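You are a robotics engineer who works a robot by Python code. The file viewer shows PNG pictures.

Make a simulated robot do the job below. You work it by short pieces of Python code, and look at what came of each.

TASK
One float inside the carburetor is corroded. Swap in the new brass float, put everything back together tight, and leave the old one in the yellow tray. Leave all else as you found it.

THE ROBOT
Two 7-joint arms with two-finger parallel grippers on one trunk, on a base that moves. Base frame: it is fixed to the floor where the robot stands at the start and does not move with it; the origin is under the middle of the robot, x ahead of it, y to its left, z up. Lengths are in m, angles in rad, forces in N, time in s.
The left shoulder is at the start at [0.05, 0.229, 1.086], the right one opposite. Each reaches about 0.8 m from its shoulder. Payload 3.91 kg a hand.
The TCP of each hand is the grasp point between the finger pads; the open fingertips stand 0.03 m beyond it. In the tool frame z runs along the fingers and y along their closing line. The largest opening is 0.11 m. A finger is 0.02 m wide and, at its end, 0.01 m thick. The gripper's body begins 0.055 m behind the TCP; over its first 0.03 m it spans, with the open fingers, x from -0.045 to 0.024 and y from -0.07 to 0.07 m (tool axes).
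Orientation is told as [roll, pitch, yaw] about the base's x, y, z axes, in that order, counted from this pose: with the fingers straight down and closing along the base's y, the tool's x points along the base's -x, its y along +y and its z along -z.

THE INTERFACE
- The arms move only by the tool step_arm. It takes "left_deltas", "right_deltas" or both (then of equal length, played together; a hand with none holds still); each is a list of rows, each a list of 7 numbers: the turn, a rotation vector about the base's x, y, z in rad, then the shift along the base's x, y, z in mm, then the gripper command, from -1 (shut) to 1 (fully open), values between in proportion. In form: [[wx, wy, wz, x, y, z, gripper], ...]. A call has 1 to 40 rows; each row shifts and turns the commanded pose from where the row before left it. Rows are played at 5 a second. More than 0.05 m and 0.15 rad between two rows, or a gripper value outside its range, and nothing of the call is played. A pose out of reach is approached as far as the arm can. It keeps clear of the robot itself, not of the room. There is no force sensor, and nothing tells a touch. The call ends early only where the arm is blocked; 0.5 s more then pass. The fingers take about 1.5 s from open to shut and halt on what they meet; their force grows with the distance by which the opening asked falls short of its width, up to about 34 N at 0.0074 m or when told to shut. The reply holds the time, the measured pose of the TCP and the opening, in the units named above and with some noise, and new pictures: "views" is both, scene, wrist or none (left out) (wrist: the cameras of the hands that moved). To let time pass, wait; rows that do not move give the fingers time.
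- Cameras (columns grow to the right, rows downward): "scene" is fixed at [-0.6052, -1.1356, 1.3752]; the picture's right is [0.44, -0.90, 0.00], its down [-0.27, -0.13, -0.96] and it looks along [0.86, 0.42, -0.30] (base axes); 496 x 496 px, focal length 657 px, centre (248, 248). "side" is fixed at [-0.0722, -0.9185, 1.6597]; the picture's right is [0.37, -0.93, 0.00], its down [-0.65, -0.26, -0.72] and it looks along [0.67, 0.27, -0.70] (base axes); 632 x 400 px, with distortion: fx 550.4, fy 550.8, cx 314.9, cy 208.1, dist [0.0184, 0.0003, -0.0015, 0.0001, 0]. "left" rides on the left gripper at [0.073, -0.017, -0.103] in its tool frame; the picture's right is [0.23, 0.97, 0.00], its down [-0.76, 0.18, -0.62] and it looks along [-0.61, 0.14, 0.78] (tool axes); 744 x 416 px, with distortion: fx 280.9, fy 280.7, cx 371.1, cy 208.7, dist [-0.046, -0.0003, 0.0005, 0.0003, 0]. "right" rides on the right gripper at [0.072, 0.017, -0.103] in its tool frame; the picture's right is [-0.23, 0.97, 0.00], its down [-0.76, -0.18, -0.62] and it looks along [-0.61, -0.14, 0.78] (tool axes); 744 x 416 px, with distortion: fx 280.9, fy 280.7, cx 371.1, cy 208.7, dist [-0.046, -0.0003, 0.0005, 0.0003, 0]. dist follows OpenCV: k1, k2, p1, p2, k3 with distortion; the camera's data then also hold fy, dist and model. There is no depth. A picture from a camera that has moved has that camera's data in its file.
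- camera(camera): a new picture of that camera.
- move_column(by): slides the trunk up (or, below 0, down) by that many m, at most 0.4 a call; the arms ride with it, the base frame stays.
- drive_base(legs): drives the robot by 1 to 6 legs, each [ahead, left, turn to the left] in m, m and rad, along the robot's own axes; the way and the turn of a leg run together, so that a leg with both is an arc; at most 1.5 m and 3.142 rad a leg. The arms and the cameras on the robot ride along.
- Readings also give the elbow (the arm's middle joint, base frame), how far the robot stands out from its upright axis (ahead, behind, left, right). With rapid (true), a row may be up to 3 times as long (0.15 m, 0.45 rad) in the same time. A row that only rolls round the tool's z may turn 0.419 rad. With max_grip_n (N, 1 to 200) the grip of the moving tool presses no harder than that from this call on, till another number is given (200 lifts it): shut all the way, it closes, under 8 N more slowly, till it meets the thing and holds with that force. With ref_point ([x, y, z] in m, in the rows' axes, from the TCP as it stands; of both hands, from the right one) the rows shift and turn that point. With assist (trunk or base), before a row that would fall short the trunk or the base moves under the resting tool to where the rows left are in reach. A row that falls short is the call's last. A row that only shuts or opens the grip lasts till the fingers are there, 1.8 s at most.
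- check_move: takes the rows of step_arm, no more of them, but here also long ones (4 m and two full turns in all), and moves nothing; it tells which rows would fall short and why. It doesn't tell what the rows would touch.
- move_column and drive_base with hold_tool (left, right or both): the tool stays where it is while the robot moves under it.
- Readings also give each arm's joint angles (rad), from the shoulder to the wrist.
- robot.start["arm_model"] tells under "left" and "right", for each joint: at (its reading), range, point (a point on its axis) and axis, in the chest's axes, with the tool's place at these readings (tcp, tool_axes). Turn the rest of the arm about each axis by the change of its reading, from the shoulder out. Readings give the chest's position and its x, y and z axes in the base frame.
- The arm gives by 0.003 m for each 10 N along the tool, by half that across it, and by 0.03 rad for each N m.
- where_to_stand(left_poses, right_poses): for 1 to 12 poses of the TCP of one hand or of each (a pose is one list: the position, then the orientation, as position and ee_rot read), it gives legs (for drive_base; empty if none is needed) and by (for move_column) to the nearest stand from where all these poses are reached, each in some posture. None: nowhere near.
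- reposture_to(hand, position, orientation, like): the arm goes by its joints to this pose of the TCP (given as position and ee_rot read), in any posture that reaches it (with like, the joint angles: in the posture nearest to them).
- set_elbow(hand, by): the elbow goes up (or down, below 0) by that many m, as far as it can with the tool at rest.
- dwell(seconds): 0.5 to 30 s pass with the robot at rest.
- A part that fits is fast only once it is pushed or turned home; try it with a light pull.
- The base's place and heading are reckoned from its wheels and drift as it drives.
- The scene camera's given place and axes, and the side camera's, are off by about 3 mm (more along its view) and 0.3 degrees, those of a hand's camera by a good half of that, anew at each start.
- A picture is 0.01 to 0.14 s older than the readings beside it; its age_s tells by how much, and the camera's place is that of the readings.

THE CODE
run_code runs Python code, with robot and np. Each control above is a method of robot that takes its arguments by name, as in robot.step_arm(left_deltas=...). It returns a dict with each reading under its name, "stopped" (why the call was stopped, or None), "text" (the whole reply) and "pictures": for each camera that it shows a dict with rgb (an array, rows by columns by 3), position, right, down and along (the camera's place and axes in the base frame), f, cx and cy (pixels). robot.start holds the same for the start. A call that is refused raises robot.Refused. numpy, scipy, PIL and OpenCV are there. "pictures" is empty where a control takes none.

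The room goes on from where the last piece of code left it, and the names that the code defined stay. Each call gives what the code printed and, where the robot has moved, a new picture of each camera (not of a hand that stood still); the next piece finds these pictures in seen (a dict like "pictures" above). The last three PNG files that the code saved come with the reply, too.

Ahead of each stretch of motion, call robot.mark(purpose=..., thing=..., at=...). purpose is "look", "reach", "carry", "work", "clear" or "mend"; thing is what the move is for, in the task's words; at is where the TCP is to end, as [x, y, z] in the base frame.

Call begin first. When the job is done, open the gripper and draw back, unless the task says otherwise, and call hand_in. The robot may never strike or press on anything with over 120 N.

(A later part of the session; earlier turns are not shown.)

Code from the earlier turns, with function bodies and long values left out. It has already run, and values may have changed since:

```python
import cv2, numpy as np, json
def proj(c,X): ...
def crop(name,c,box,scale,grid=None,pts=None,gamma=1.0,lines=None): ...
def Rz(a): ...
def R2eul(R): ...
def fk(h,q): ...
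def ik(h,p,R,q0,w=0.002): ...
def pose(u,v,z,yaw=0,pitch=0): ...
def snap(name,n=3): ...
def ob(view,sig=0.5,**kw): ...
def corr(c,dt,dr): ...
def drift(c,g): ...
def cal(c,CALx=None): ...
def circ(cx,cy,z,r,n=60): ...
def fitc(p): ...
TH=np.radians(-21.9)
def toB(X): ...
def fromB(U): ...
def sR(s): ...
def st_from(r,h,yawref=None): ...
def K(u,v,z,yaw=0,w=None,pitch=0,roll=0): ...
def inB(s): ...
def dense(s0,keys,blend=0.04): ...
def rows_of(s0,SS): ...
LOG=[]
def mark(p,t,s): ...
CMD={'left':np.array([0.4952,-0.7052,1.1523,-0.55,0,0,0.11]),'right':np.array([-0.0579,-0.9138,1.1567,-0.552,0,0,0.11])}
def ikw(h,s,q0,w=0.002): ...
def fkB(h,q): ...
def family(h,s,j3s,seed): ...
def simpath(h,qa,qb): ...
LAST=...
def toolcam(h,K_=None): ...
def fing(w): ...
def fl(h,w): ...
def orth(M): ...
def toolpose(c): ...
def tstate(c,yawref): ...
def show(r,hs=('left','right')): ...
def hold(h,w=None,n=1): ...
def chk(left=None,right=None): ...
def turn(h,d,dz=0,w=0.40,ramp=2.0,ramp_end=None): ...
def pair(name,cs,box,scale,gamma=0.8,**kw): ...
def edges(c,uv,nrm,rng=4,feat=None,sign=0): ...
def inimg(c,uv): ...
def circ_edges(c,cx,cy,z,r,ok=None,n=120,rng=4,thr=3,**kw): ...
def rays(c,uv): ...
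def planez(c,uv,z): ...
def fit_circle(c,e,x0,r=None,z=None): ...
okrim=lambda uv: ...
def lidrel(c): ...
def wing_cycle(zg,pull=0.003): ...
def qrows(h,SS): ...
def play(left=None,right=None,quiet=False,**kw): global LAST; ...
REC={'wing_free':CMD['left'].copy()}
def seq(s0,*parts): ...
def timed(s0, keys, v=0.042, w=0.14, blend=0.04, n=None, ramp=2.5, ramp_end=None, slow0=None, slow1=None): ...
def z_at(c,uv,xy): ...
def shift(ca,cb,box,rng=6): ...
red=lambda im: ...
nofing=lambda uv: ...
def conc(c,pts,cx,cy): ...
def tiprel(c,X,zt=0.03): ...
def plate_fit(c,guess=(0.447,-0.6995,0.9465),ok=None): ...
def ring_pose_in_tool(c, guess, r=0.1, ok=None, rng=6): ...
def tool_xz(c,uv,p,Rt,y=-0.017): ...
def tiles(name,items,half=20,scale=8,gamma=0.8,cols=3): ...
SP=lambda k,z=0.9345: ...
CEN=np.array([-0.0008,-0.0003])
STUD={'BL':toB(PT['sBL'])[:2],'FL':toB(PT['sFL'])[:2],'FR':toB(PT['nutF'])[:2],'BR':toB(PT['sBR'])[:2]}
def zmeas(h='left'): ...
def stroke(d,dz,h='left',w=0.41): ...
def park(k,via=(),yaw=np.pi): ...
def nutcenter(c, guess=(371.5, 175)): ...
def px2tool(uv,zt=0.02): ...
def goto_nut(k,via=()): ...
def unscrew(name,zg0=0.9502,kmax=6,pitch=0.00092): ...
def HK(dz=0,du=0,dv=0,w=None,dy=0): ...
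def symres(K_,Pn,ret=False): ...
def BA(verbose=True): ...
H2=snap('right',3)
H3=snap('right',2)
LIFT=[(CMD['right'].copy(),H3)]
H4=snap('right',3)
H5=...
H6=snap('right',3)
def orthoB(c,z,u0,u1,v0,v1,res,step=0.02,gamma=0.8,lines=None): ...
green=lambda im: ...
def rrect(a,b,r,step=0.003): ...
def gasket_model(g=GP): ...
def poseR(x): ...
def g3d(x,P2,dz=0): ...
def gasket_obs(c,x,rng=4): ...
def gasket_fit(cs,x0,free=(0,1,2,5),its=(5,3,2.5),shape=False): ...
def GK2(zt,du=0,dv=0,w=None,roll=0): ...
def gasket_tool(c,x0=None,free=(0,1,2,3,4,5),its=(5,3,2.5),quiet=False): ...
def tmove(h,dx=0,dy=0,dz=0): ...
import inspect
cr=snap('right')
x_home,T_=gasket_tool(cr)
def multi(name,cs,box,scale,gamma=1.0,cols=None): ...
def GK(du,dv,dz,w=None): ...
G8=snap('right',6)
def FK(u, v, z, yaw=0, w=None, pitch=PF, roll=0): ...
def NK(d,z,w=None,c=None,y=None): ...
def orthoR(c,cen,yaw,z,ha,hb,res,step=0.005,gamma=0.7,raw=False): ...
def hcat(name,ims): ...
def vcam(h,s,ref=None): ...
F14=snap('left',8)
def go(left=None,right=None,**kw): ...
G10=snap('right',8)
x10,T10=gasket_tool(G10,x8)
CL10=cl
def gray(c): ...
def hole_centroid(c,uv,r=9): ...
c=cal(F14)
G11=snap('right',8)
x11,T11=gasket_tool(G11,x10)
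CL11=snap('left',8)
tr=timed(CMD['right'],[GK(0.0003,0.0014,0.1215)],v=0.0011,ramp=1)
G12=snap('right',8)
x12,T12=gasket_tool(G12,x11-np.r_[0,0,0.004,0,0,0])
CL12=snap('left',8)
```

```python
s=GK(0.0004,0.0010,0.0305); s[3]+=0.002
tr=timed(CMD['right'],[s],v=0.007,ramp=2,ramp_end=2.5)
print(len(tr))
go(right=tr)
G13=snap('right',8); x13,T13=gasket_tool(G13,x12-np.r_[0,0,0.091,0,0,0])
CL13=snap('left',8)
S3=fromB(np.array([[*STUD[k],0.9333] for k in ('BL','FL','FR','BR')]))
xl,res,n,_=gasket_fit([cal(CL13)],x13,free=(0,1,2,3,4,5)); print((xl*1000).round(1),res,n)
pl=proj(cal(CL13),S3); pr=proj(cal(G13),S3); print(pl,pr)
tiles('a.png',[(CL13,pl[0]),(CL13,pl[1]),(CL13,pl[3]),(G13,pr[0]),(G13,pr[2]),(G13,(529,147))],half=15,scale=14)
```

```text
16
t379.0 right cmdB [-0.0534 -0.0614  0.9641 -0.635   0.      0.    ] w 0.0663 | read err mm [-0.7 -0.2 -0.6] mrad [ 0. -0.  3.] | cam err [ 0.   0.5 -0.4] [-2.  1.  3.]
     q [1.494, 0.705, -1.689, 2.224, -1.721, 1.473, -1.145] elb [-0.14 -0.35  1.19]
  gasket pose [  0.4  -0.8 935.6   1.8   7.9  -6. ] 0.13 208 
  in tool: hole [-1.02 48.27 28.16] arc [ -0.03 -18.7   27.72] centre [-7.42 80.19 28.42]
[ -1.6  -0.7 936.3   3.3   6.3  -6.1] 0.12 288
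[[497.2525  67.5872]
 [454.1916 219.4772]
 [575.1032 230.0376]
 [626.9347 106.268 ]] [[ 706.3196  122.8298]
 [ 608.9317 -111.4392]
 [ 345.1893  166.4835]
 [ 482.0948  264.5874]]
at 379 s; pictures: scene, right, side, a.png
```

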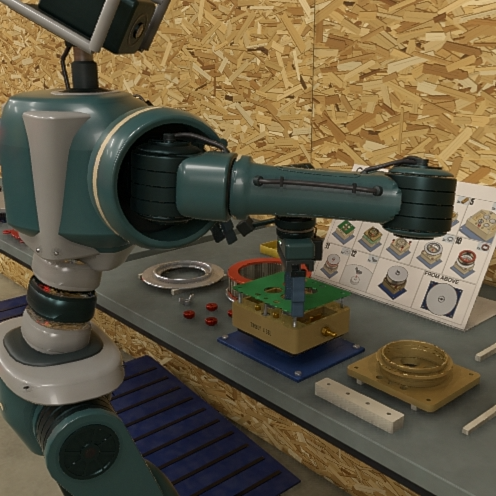

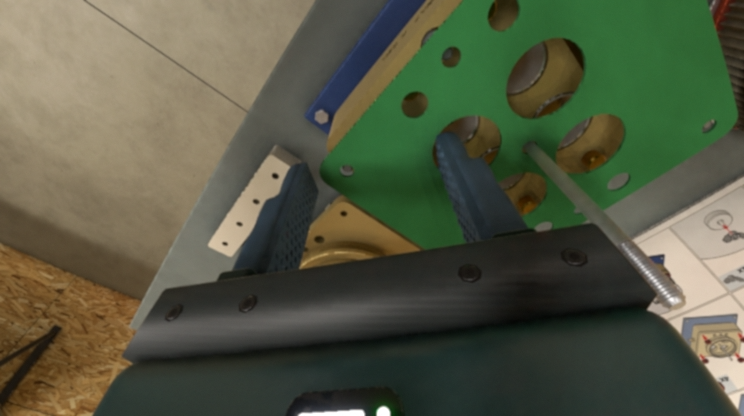

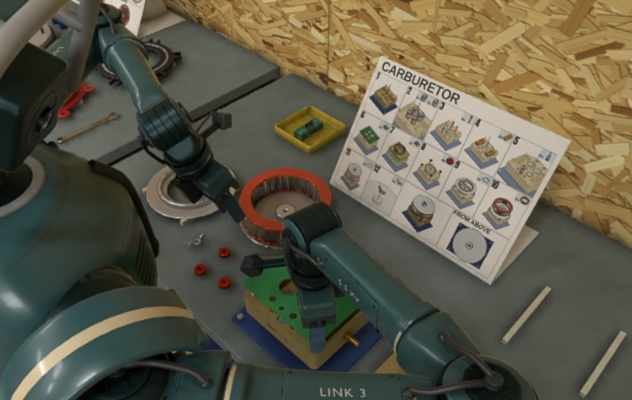

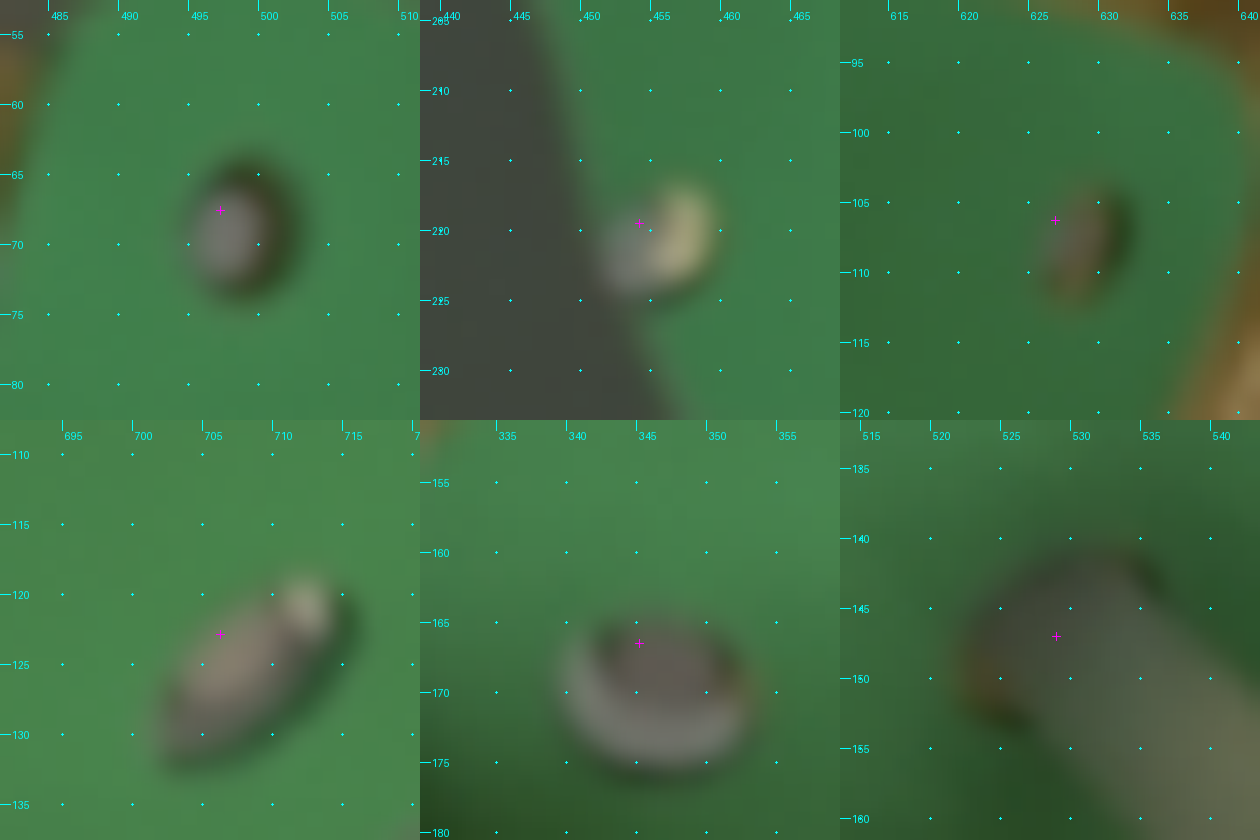

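```python
s=GK(0.0003,0.0008,0.0008); s[3]+=0.002
tr=timed(CMD['right'],[s],v=0.0025,ramp=2,ramp_end=3)
print(len(tr))
go(right=tr)
G14=snap('right',8); x14,T14=gasket_tool(G14,x_home)
CL14=snap('left',8)
xl,res,n,_=gasket_fit([cal(CL14)],x14,free=(0,1,2,3,4,5)); print((xl*1000).round(1),res,n)
multi('a.png',[cr,G14],(300,0,744,280),1.65,0.8)
crop('b.png',CL14,(400,30,680,270),5,20,gamma=0.8)
```

```text
15
t382.1 right cmdB [-0.0535 -0.0616  0.9344 -0.635   0.      0.    ] w 0.0661 | read err mm [1.1 0.9 1.6] mrad [-3.  1.  4.] | cam err [0.6 0.6 0.7] [-2.  3.  5.]
     q [1.436, 0.698, -1.731, 2.199, -1.805, 1.431, -1.15] elb [-0.14 -0.35  1.17]
  gasket pose [  1.   -0.9 907.4   1.2   2.8  -8.1] 0.21 196 
  in tool: hole [-0.94 48.27 27.94] arc [  0.18 -18.7   27.57] centre [-7.41 80.18 28.15]
[ -1.1  -0.8 908.4   5.2   2.5  -6.9] 0.16 275
at 382 s; pictures: scene, right, side, a.png, b.png
```

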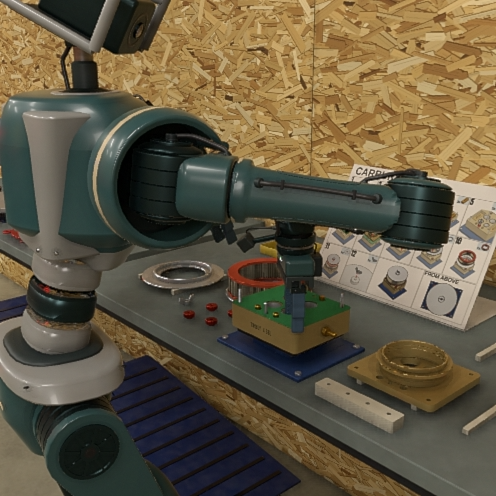

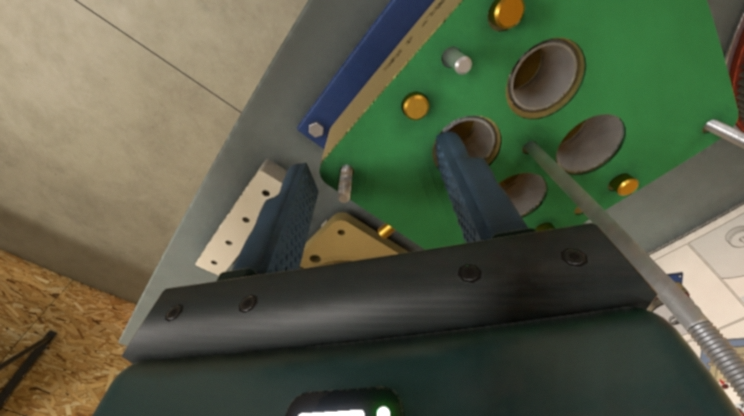

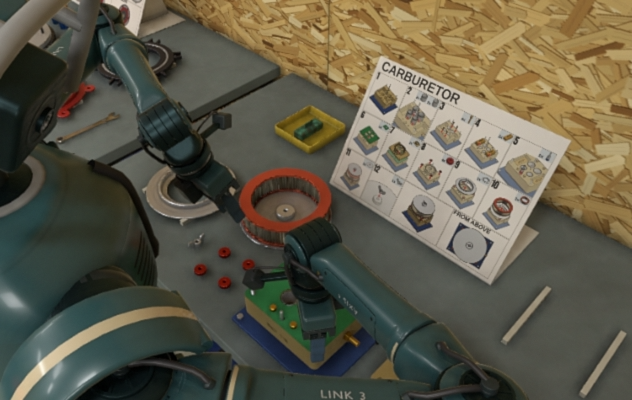

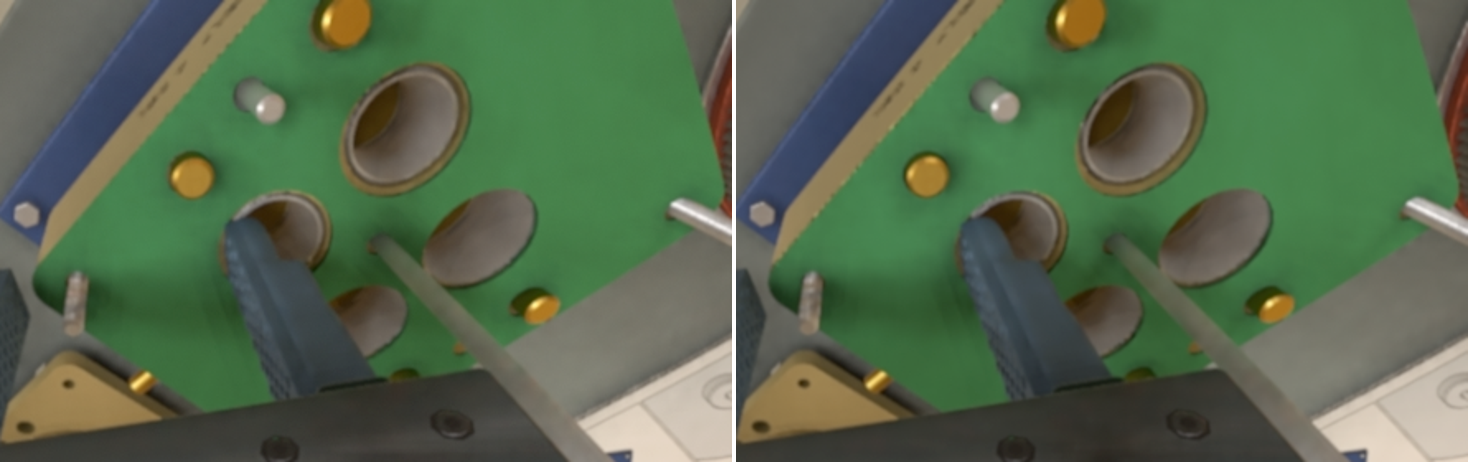

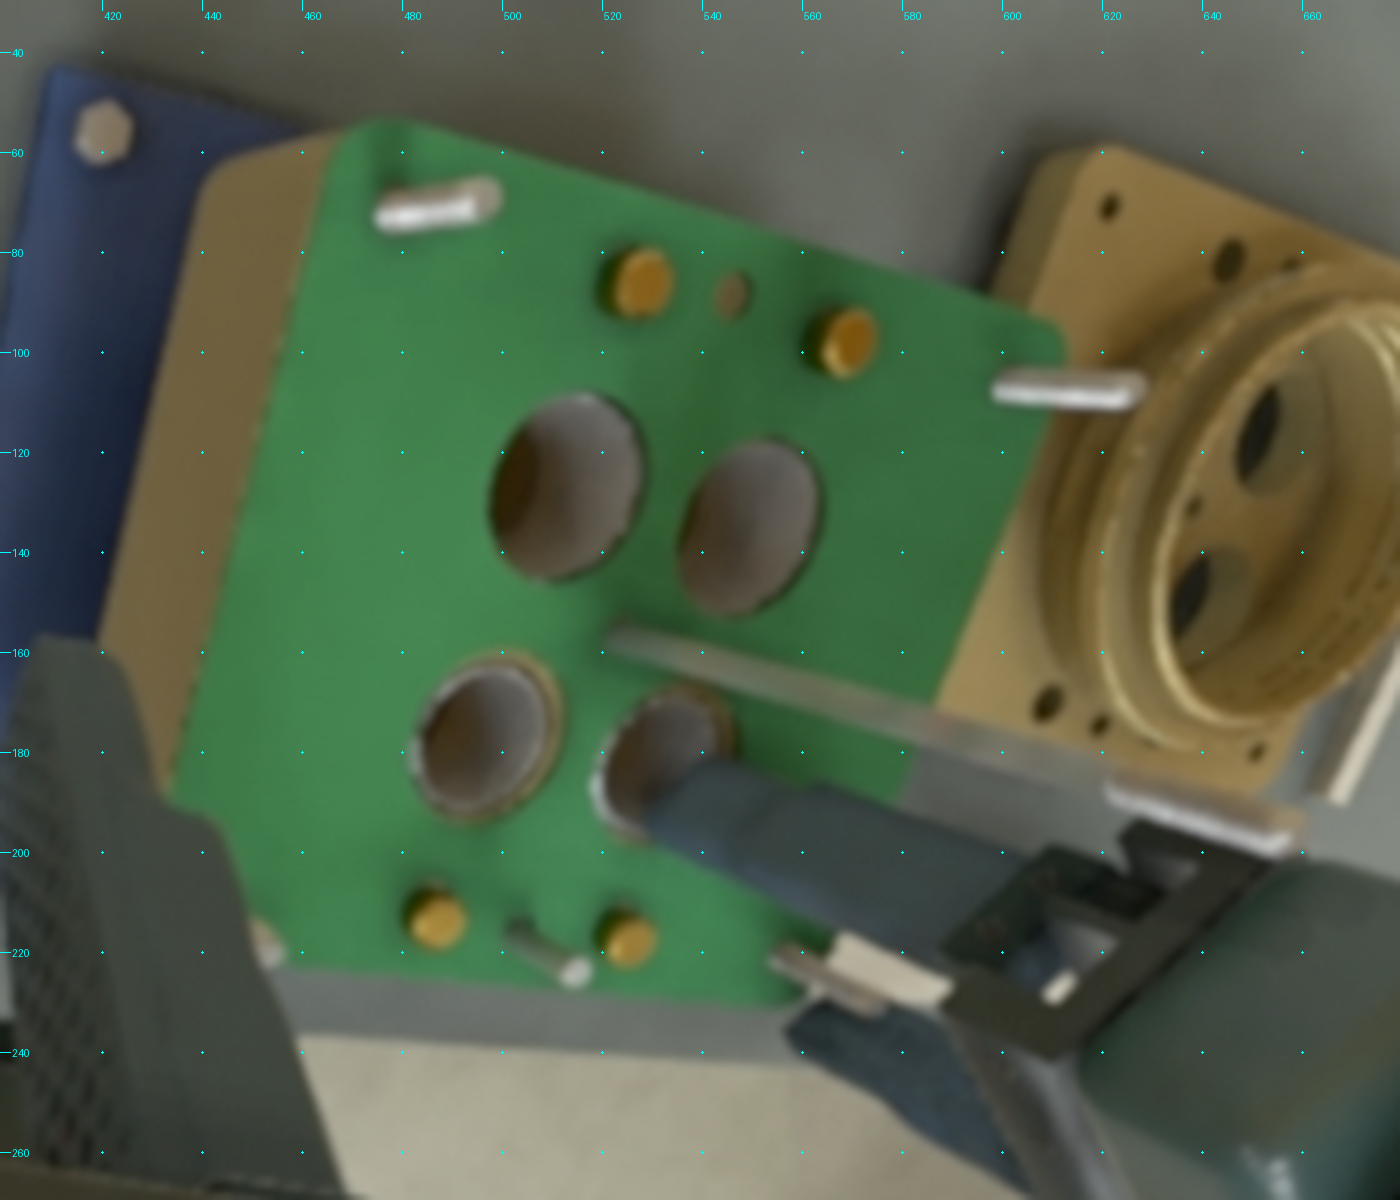

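```python
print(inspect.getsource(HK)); 
for k in REC: print(k,inB(REC[k]).round(4) if np.ndim(REC[k])==1 and len(REC[k])==7 else REC[k])
print(LIFT)
for t,d in LOG:
    if 'right' in d and t<329: 
        c,r,cm=d['right']; print(t,inB(c).round(4),'w',r[6],'read',((r[:3]-c[:3])@Rz(TH)*1000).round(1),((r[3:6]-c[3:6])*1000).round(0),'cam',None if cm is None else (((cm[:3]-c[:3])@Rz(TH)*1000).round(1),((cm[3:6]-c[3:6])*1000).round(0)))
multi('a.png',[H2,H3,H4,H5,H6],(0,0,744,416),1,0.8,cols=2)
```

```text
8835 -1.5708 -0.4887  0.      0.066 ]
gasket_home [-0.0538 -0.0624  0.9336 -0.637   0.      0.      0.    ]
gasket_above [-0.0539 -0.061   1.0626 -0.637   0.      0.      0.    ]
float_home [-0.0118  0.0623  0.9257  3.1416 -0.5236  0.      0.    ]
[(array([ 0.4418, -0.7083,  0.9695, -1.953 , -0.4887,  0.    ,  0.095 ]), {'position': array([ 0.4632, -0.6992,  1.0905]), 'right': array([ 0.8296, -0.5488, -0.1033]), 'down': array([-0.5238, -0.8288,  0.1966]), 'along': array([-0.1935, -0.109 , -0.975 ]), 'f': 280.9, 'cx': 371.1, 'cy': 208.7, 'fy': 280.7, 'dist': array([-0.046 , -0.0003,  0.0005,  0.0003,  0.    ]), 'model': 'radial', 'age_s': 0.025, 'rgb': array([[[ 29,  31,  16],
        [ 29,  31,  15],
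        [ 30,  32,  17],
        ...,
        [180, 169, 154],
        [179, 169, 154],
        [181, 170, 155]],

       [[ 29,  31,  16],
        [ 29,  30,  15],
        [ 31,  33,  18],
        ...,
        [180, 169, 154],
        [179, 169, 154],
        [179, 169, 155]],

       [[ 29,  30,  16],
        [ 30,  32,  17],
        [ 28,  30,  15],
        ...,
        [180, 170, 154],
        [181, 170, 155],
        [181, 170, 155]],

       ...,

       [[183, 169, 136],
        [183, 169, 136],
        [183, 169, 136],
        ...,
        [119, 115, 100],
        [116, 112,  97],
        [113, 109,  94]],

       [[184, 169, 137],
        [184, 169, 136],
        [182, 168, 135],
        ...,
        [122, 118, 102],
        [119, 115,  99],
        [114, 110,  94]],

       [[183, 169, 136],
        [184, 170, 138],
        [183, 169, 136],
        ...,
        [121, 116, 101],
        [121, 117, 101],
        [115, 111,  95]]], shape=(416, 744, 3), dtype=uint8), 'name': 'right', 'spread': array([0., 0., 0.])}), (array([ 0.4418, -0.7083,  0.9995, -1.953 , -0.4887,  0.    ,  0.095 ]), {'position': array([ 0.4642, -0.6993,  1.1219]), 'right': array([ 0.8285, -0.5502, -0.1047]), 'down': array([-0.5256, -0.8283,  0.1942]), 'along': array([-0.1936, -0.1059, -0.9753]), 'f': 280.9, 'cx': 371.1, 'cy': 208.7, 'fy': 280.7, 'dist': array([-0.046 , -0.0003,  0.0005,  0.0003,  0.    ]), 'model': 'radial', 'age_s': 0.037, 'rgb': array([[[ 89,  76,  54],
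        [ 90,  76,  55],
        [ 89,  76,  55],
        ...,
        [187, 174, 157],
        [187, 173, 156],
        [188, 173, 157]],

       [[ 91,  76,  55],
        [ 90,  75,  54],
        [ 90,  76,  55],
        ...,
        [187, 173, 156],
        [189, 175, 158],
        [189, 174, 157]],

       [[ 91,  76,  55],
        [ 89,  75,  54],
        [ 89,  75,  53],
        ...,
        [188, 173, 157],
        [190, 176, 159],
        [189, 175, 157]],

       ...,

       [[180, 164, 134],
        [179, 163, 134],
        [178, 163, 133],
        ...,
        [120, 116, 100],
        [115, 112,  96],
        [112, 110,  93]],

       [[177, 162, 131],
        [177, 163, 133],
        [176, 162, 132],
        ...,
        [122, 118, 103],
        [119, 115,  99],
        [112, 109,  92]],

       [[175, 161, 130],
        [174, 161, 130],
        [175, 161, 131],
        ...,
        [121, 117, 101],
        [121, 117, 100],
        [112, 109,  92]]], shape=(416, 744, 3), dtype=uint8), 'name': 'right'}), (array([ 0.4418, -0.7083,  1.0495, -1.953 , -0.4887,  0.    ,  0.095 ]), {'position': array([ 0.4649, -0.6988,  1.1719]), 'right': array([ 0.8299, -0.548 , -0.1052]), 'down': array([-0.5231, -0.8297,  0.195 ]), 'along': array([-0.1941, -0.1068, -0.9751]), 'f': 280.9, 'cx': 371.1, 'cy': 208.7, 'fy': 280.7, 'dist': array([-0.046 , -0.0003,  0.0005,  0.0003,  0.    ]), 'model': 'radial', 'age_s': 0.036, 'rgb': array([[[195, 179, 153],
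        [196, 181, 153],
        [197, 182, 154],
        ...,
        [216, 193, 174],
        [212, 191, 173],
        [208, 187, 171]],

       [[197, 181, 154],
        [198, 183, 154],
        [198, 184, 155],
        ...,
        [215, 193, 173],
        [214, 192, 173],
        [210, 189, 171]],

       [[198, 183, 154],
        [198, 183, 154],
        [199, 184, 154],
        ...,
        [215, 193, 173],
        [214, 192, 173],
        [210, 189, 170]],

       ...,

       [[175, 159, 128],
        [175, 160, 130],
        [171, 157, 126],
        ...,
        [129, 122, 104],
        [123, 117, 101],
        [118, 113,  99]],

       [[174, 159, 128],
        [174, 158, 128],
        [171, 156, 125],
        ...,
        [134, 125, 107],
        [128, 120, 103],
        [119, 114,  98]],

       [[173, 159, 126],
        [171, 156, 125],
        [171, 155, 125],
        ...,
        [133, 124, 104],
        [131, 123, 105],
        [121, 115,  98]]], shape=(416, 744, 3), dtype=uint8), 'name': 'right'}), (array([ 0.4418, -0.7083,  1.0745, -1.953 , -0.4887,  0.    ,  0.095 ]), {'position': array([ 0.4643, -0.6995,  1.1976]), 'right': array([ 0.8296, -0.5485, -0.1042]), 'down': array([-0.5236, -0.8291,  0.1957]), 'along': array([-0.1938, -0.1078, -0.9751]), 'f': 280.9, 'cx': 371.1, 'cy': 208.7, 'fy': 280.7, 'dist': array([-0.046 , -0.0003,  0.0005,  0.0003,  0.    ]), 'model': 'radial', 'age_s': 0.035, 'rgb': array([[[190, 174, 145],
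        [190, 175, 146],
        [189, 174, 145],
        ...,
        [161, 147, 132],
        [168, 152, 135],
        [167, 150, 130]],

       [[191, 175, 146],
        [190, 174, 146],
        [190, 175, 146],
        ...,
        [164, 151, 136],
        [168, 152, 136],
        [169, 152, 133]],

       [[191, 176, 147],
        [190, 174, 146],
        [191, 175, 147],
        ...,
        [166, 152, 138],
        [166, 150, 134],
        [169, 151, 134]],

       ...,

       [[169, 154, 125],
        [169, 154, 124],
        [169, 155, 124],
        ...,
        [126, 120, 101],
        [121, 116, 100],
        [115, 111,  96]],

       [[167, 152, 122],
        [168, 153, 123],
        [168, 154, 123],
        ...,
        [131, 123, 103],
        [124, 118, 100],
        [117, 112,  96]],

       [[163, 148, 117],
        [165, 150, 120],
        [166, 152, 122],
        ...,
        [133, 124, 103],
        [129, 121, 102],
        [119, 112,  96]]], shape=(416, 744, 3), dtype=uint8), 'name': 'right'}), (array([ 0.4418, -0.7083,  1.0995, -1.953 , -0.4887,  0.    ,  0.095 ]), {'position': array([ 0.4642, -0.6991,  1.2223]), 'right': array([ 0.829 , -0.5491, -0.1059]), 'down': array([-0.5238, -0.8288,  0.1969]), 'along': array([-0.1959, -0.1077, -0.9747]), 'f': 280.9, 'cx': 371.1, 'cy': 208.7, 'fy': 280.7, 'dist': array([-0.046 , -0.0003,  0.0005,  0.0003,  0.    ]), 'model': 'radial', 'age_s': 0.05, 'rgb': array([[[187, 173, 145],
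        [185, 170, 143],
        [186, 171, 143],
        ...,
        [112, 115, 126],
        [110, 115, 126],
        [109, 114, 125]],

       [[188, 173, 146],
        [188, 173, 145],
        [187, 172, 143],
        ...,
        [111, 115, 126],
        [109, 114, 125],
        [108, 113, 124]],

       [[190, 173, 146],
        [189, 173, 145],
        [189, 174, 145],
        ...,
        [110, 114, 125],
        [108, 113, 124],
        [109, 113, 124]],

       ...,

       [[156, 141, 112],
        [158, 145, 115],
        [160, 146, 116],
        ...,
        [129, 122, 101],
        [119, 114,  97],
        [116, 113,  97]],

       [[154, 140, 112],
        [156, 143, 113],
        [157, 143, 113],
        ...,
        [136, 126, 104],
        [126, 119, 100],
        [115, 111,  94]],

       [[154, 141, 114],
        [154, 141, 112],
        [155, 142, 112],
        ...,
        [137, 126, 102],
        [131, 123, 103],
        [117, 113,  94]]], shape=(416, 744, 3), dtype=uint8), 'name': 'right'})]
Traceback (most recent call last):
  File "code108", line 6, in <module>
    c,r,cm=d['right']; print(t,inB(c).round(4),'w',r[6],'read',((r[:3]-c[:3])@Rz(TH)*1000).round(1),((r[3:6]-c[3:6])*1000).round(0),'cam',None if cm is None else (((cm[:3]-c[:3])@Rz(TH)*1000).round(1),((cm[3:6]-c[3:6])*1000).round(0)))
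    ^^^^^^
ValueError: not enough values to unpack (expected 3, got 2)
at 382 s; pictures: none, as the robot has not moved
```

```python
for k in REC: print(k,inB(REC[k]).round(4))
for t,d in LOG:
    if 'right' in d and t<329 and len(d['right'])==3: 
        c,r,cm=d['right']; print(t,inB(c).round(4),'w',r[6],'read',((r[:3]-c[:3])@Rz(TH)*1000).round(1),((r[3:6]-c[3:6])*1000).round(0),'cam',None if cm is None else (((cm[:3]-c[:3])@Rz(TH)*1000).round(1),((cm[3:6]-c[3:6])*1000).round(0)))
multi('a.png',[H2,H3,H4,H5,H6],(0,0,744,416),1,0.8,cols=2)
```

```text
wing_free [-0.0008 -0.0003  1.0518  4.7124  0.      0.      0.    ]
wing_rest [-0.02    0.3     0.8555  3.1416  0.      0.      0.028 ]
lid_home [-0.0003 -0.0005  1.0277  2.3562  0.      0.      0.    ]
lid_above [-0.0003 -0.0005  1.0657  2.3562  0.      0.      0.    ]
lid_rest [0.165  0.232  0.8525 2.3562 0.     0.     0.056 ]
filter_home [0.0583 0.0587 0.991  2.3562 0.     0.     0.    ]
filter_rest [0.2239 0.2907 0.8685 2.3562 0.     0.     0.046 ]
base_home [0.0482 0.0485 0.9757 2.3562 0.     0.     0.    ]
base_rest [0.119  0.487  0.8635 2.3562 0.     0.     0.014 ]
horn_home [-0.0015 -0.0101  0.9615 -1.5708 -0.4887  0.      0.095 ]
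horn_above [-0.0015 -0.0101  1.0995 -1.5708 -0.4887  0.      0.095 ]
horn_rest [ 0.0577 -0.2452  0.8835 -1.5708 -0.4887  0.      0.066 ]
gasket_home [-0.0538 -0.0624  0.9336 -0.637   0.      0.      0.    ]
gasket_above [-0.0539 -0.061   1.0626 -0.637   0.      0.      0.    ]
float_home [-0.0118  0.0623  0.9257  3.1416 -0.5236  0.      0.    ]
274.8 [-0.0008 -0.0087  1.0005 -1.5708 -0.4887  0.      0.066 ] w 0.0664 read [ 0.5  1.9 -1.7] [3. 4. 2.] cam (array([ 1. ,  0.7, -1.1]), array([-0.,  1.,  0.]))
276.3 [-0.0015 -0.0101  0.9615 -1.5708 -0.4887  0.      0.066 ] w 0.0664 read [-0.2  0.1  0.4] [2. 2. 2.] cam (array([0.5, 0.4, 0.2]), array([1., 1., 0.]))
281.4 [-0.0015 -0.0101  0.9615 -1.5708 -0.4887  0.      0.095 ] w 0.0821 read [1.  0.6 0.6] [4. 2. 4.] cam (array([1.1, 0.5, 0.1]), array([1., 1., 2.]))
285.2 [-0.0015 -0.0101  0.9695 -1.5708 -0.4887  0.      0.095 ] w 0.0821 read [ 0.1  0.7 -4.1] [1. 3. 3.] cam (array([-0.1,  0.3, -3.8]), array([2., 3., 2.]))
291.2 [-0.0015 -0.0101  0.9995 -1.5708 -0.4887  0.      0.095 ] w 0.0821 read [ 0.   1.6 -2.7] [1. 3. 2.] cam (array([ 0.7,  1. , -2.3]), array([-1.,  1.,  2.]))
293.0 [-0.0015 -0.0101  1.0495 -1.5708 -0.4887  0.      0.095 ] w 0.0821 read [ 0.3  2.  -3.8] [3. 3. 3.] cam (array([ 1.2,  1.6, -2.3]), array([2., 2., 1.]))
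294.7 [-0.0015 -0.0101  1.0745 -1.5708 -0.4887  0.      0.095 ] w 0.0821 read [ 0.9 -0.3 -1.6] [2. 3. 2.] cam (array([ 0.9,  0.6, -1.6]), array([2., 3., 2.]))
296.4 [-0.0015 -0.0101  1.0995 -1.5708 -0.4887  0.      0.095 ] w 0.0821 read [ 0.8 -0.4 -3.1] [2. 3. 2.] cam (array([ 0.5,  0.8, -1.8]), array([-0.,  4., -0.]))
306.2 [ 0.0577 -0.2452  0.8845 -1.5708 -0.4887  0.      0.095 ] w 0.0821 read [ 0.3 -0.9 -0.9] [3. 4. 5.] cam (array([ 1.1,  1.6, -0.7]), array([2., 4., 3.]))
316.3 [ 0.0577 -0.2452  0.8835 -1.5708 -0.4887  0.      0.095 ] w 0.0821 read [ 0.3 -0.9  0.1] [4. 4. 2.] cam (array([1.1, 1.6, 0.4]), array([2., 4., 3.]))
317.4 [ 0.0577 -0.2452  0.8835 -1.5708 -0.4887  0.      0.066 ] w 0.066 read [-0.1 -0.5 -0.2] [ 2.  4. -1.] cam (array([0.2, 0.5, 1. ]), array([ 1.,  1., -1.]))
321.8 [ 0.0247 -0.0003  0.9789  0.     -0.0698  0.      0.034 ] w 0.0345 read [-0.4  0.3  0.5] [-1.  1.  0.] cam (array([-0.2,  0.7,  1.9]), array([-0., -1., -2.]))
324.5 [-0.0525 -0.0597  0.943  -0.637   0.      0.      0.068 ] w 0.0674 read [ 0.6 -0.6  0.7] [-1.  1. -5.] cam (array([0.4, 1.7, 0.8]), array([-3., -1., -3.]))
325.6 [-0.0518 -0.0612  0.9322 -0.637   0.      0.      0.068 ] w 0.0675 read [ 1.2 -0.3  4.6] [ 1.  2. -8.] cam (array([0.5, 0. , 5. ]), array([-0.,  2., -9.]))
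326.9 [-0.0538 -0.0624  0.9336 -0.637   0.      0.      0.0725] w 0.072 read [-0.   0.8  0.7] [ 1.  4. -1.] cam (array([-0.6,  0.4,  1.6]), array([-1.,  3., -1.]))
328.1 [-0.0538 -0.0624  0.9336 -0.637   0.      0.      0.    ] w 0.0664 read [0.5 0.3 1.4] [0. 1. 5.] cam (array([1. , 0.7, 2.1]), array([0., 0., 5.]))
at 382 s; pictures: a.png
```

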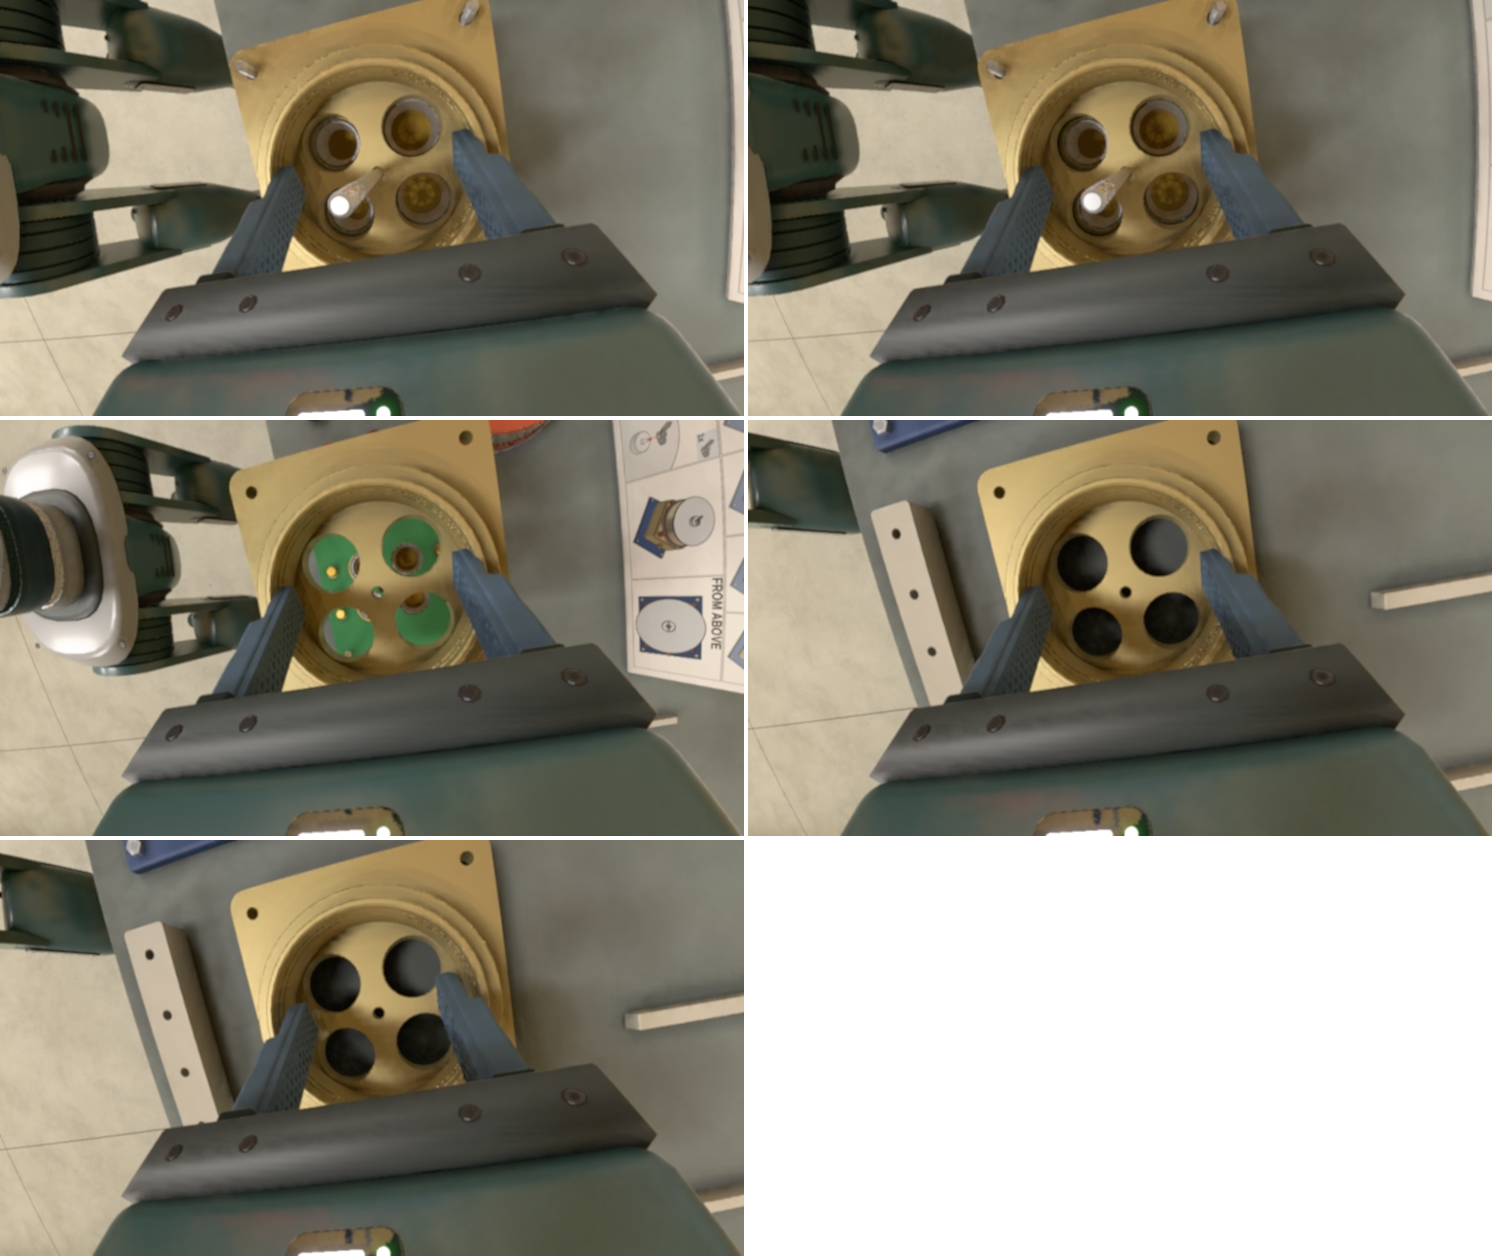

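```python
s0=CMD['right'].copy()
hr=REC['horn_rest'].copy()
up=s0.copy(); up[2]+=0.04; up[6]=0.0725
mark('clear','gasket',up)
go(right=hold('right',0.0725,2),max_grip_n=200)
G15=snap('right',6); gasket_tool(G15,x_home)
def RK(dz,w=0.066,du=0,dv=0):
    s=hr.copy(); s[:3]+=Rz(TH)@np.array([du,dv,dz]); s[6]=w; return s
k1=up.copy(); k2=K(-0.035,-0.125,0.985,np.radians(-48),0.07,np.radians(-6))
tr=timed(CMD['right'],[k1,k2,RK(0.06),RK(0.025)],v=0.035,w=0.13,blend=0.015,slow0=(0.005,0.003),slow1=(0.004,0.007))
print(len(tr),chk(right=tr))
mn=1
for s in tr:
    R=Rz(-TH)@sR(s); p=toB(s[:3]); st=np.array([[CEN[0],CEN[1],z] for z in np.linspace(0.91,1.0276,30)]); t=(st-p)@R
    t=t[t[:,2]<-0.05]
    if len(t): mn=min(mn,np.maximum(np.abs(t[:,1])-0.07,np.maximum(t[:,0]-0.024,-0.045-t[:,0])).min())
print('stud clearance',mn)
go(right=tr[:5],quiet=True) if False else None
```

```text
t382.9 right cmdB [-0.0535 -0.0616  0.9344 -0.635   0.      0.    ] w 0.0723 | read err mm [0.8 0.6 1.3] mrad [-3.  1.  4.] | cam err [0.3 0.5 0.3] [-2.  3.  5.]
     q [1.436, 0.7, -1.731, 2.199, -1.806, 1.429, -1.148] elb [-0.14 -0.35  1.17]
  gasket pose [  0.9  -0.8 907.1   0.8  -0.9  -8.1] 0.21 193 
  in tool: hole [-1.04 48.58 27.93] arc [  0.07 -18.39  27.65] centre [-7.51 80.49 28.08]
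16 True
stud clearance 0.010556857472606235
at 383 s; pictures: scene, right, side
```

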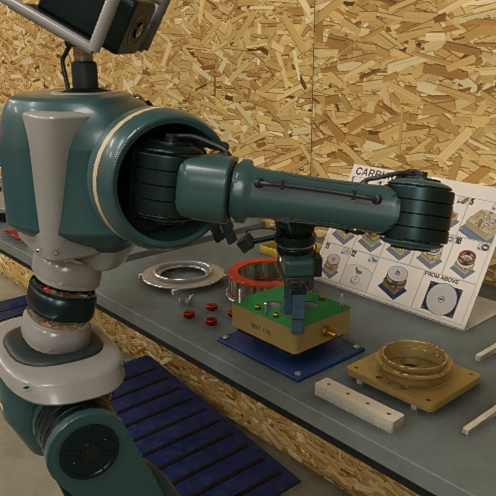

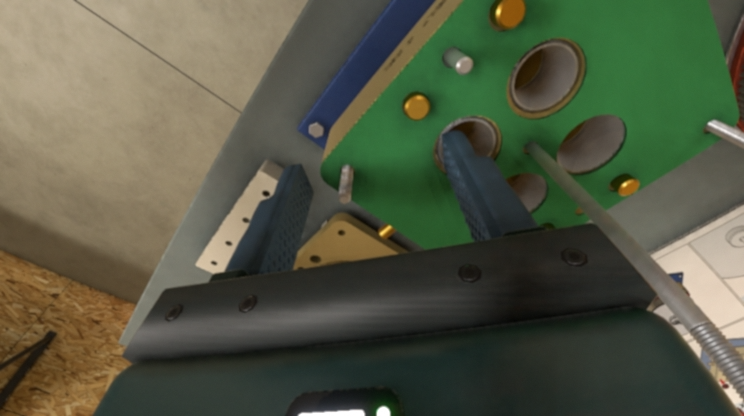

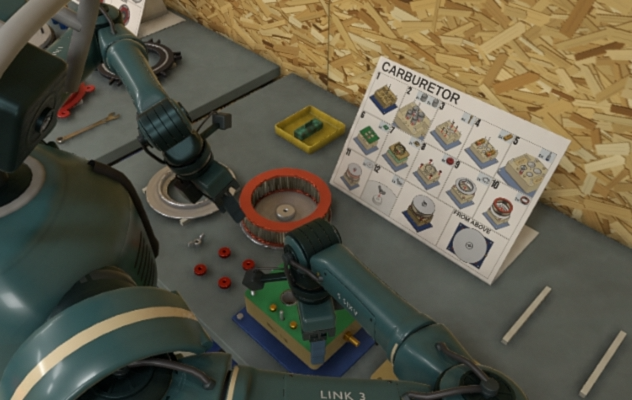

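```python
tr=timed(CMD['right'],[k1,k2,RK(0.06),RK(0.0)],v=0.035,w=0.13,blend=0.015,slow0=(0.005,0.003),slow1=(0.022,0.007))
print(len(tr))
mark('reach','top cover',hr)
go(right=tr)
H7=snap('right',8); CL15=snap('left',8)
for b in [(230,10,300,90),(440,8,500,60),(320,100,430,200)]: print(b,shift(H6,H7,b))
multi('a.png',[H6,H7],(200,0,560,280),2,0.8)
crop('b.png',CL15,(400,30,680,270),5,20,gamma=0.8)
xl,res,n,_=gasket_fit([cal(CL15)],x14,free=(0,1,2,3,4,5)); print((xl*1000).round(1),res,n)
```

```text
19
t387.0 right cmdB [ 0.0577 -0.2452  0.8835 -1.5708 -0.4887  0.    ] w 0.0659 | read err mm [-0.   1.2  0.7] mrad [ 3. -3.  0.] | cam err [0.9 0.9 0.9] [ 3. -4.  2.]
     q [1.208, 0.995, -1.546, 1.44, -1.22, 1.164, -1.459] elb [-0.22 -0.4   1.15]
(230, 10, 300, 90) (array([0.66, 1.15]), 0.98)
(440, 8, 500, 60) (array([-0.19,  2.02]), 0.99)
(320, 100, 430, 200) (array([-0.03,  1.09]), 0.99)
[ -1.2  -0.8 908.3   4.6  -0.6  -6.9] 0.15 297
at 387 s; pictures: scene, right, side, a.png, b.png
```

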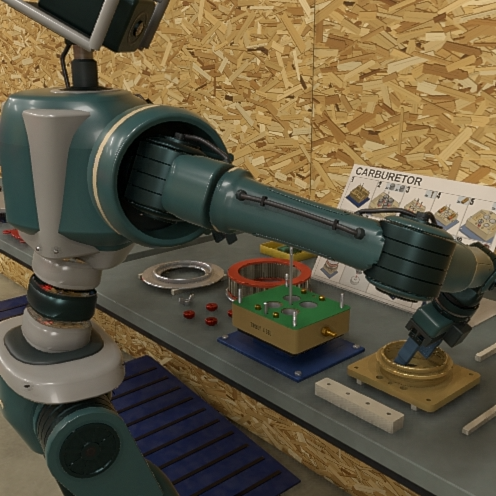

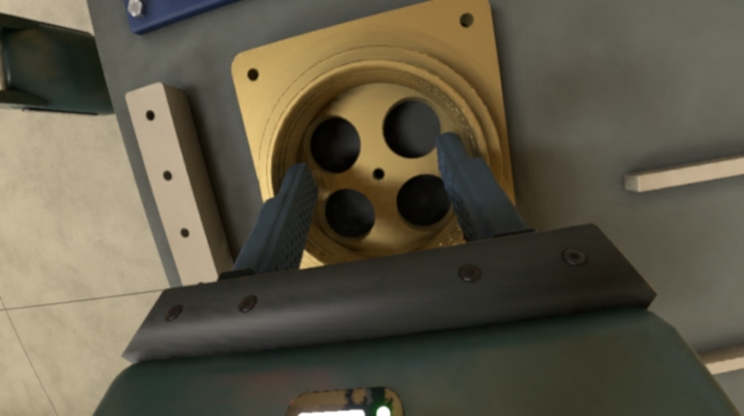

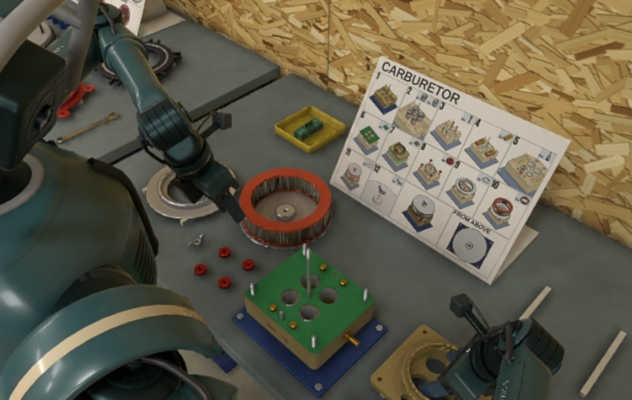

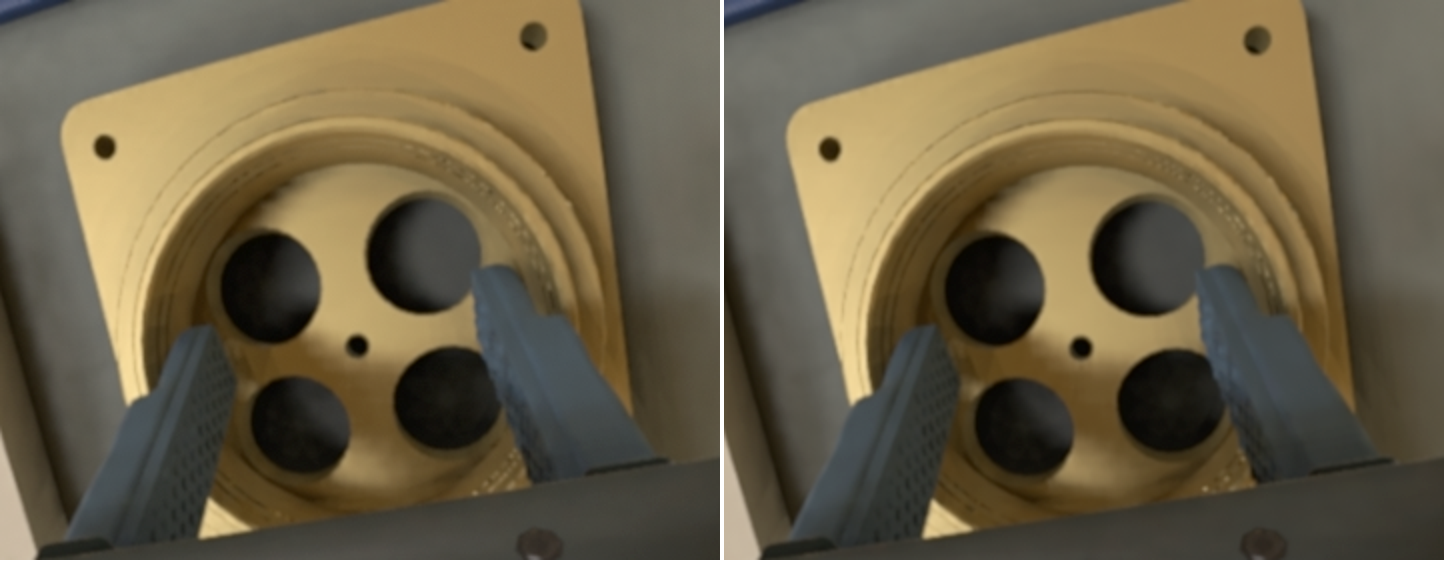

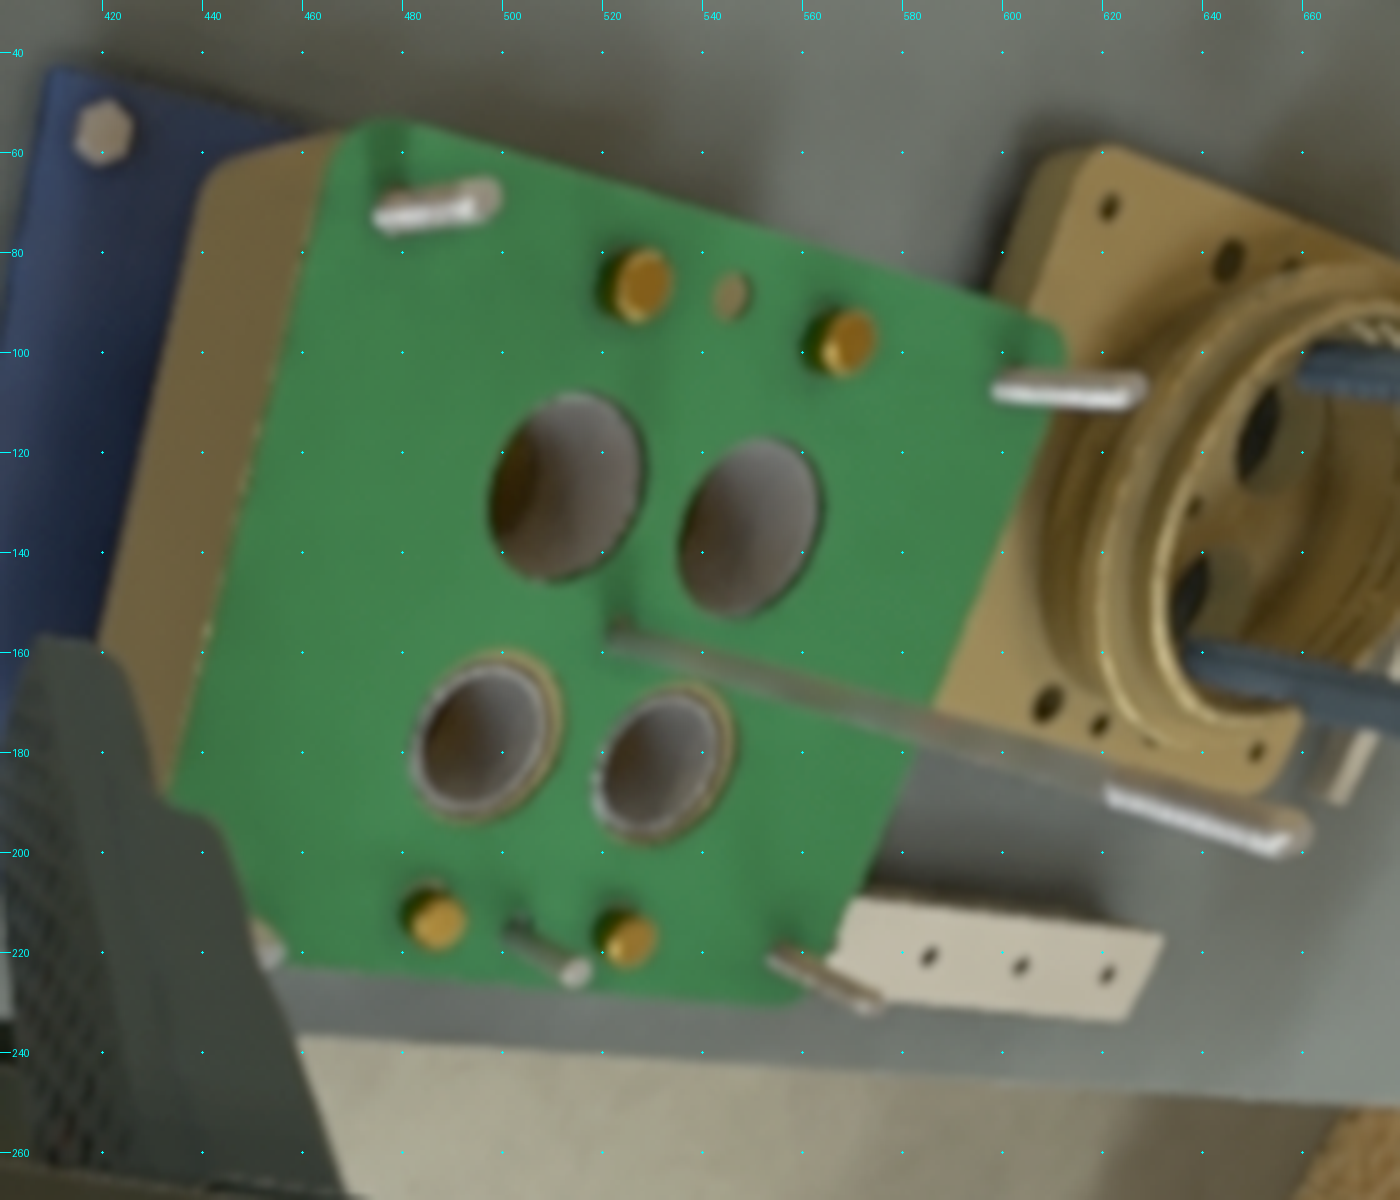

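```python
ha=REC['horn_above'].copy()
def CK(z,du=0,dv=0,dy=0,w=0.095,dp=0,dr=0):
    s=ha.copy(); s[:3]+=Rz(TH)@np.array([du,dv,0]); s[2]=z; s[3]+=dy; s[4]+=dp; s[5]+=dr; s[6]=w; return s
keys=[RK(0.05,0.095),RK(0.17,0.095,-0.012,0.035),CK(1.106,0.02,-0.11),CK(1.103,0,-0.01),CK(1.0995)]
trc=timed(RK(0,0.095),keys,v=0.03,blend=0.02,slow0=(0.008,0.004),slow1=(0.004,0.005))
print(len(trc),chk(right=trc))
for s in trc: print(inB(s)[:3].round(3),end='')
go(right=hold('right',0.095,4))
H8=snap('right',2)
print([shift(H5,H8,b) for b in [(230,10,300,90),(440,8,500,60),(320,100,430,200)]])
assert 0.080<LAST['right_width']<0.084
mark('carry','top cover',REC['horn_home'])
go(right=trc)
H9=snap('right',4); CL16=snap('left',3)
print([shift(H4,H9,b) for b in [(230,50,275,95),(440,8,490,60),(365,160,392,186)]])
print([shift(H4,H9,b) for b in [(620,20,735,250),(40,30,150,230),(395,120,425,155),(322,140,345,165)]])
multi('a.png',[H4,H9],(300,90,460,250),4.5,0.8)
```

```text
19 True
[ 0.058 -0.245  0.885][ 0.058 -0.245  0.889][ 0.058 -0.245  0.894][ 0.058 -0.245  0.909][ 0.057 -0.244  0.934][ 0.055 -0.237  0.962][ 0.052 -0.229  0.99 ][ 0.049 -0.221  1.018][ 0.046 -0.211  1.045][ 0.04  -0.191  1.065][ 0.033 -0.167  1.079][ 0.025 -0.142  1.093][ 0.018 -0.116  1.104][ 0.012 -0.088  1.105][ 0.006 -0.06   1.104][ 0.001 -0.035  1.103][-0.001 -0.019  1.102][-0.001 -0.012  1.1  ][-0.001 -0.01   1.1  ]t392.8 right cmdB [ 0.0577 -0.2452  0.8835 -1.5708 -0.4887  0.    ] w 0.0819 | read err mm [0.2 1.7 0.7] mrad [ 3. -3.  1.] | cam err [1.2 1.3 0.9] [ 3. -4.  3.]
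     q [1.206, 0.995, -1.546, 1.442, -1.22, 1.164, -1.459] elb [-0.22 -0.4   1.15]
[(array([1.49, 3.33]), 0.97), (array([0.48, 3.52]), 0.97), (array([0.67, 2.82]), 0.99)]
t398.2 right cmdB [-0.0015 -0.0101  1.0995 -1.5708 -0.4887  0.    ] w 0.0819 | read err mm [ 0.3  0.4 -2.2] mrad [ 1.  1. -3.] | cam err [ 2.   1.  -0.5] [ 0.  1. -3.]
     q [1.63, 0.752, -1.459, 2.04, -1.248, 1.248, -0.468] elb [-0.15 -0.36  1.23]
[(array([1.23, 2.9 ]), 0.98), (array([0.46, 3.41]), 0.97), (array([0.46, 1.01]), 0.8)]
[(array([0.77, 0.57]), 0.97), (array([-2.1 , -0.34]), 0.89), (array([-0.02,  0.17]), 0.81), (array([ 0.2 , -0.09]), 0.98)]
at 401 s; pictures: scene, right, side, a.png
```

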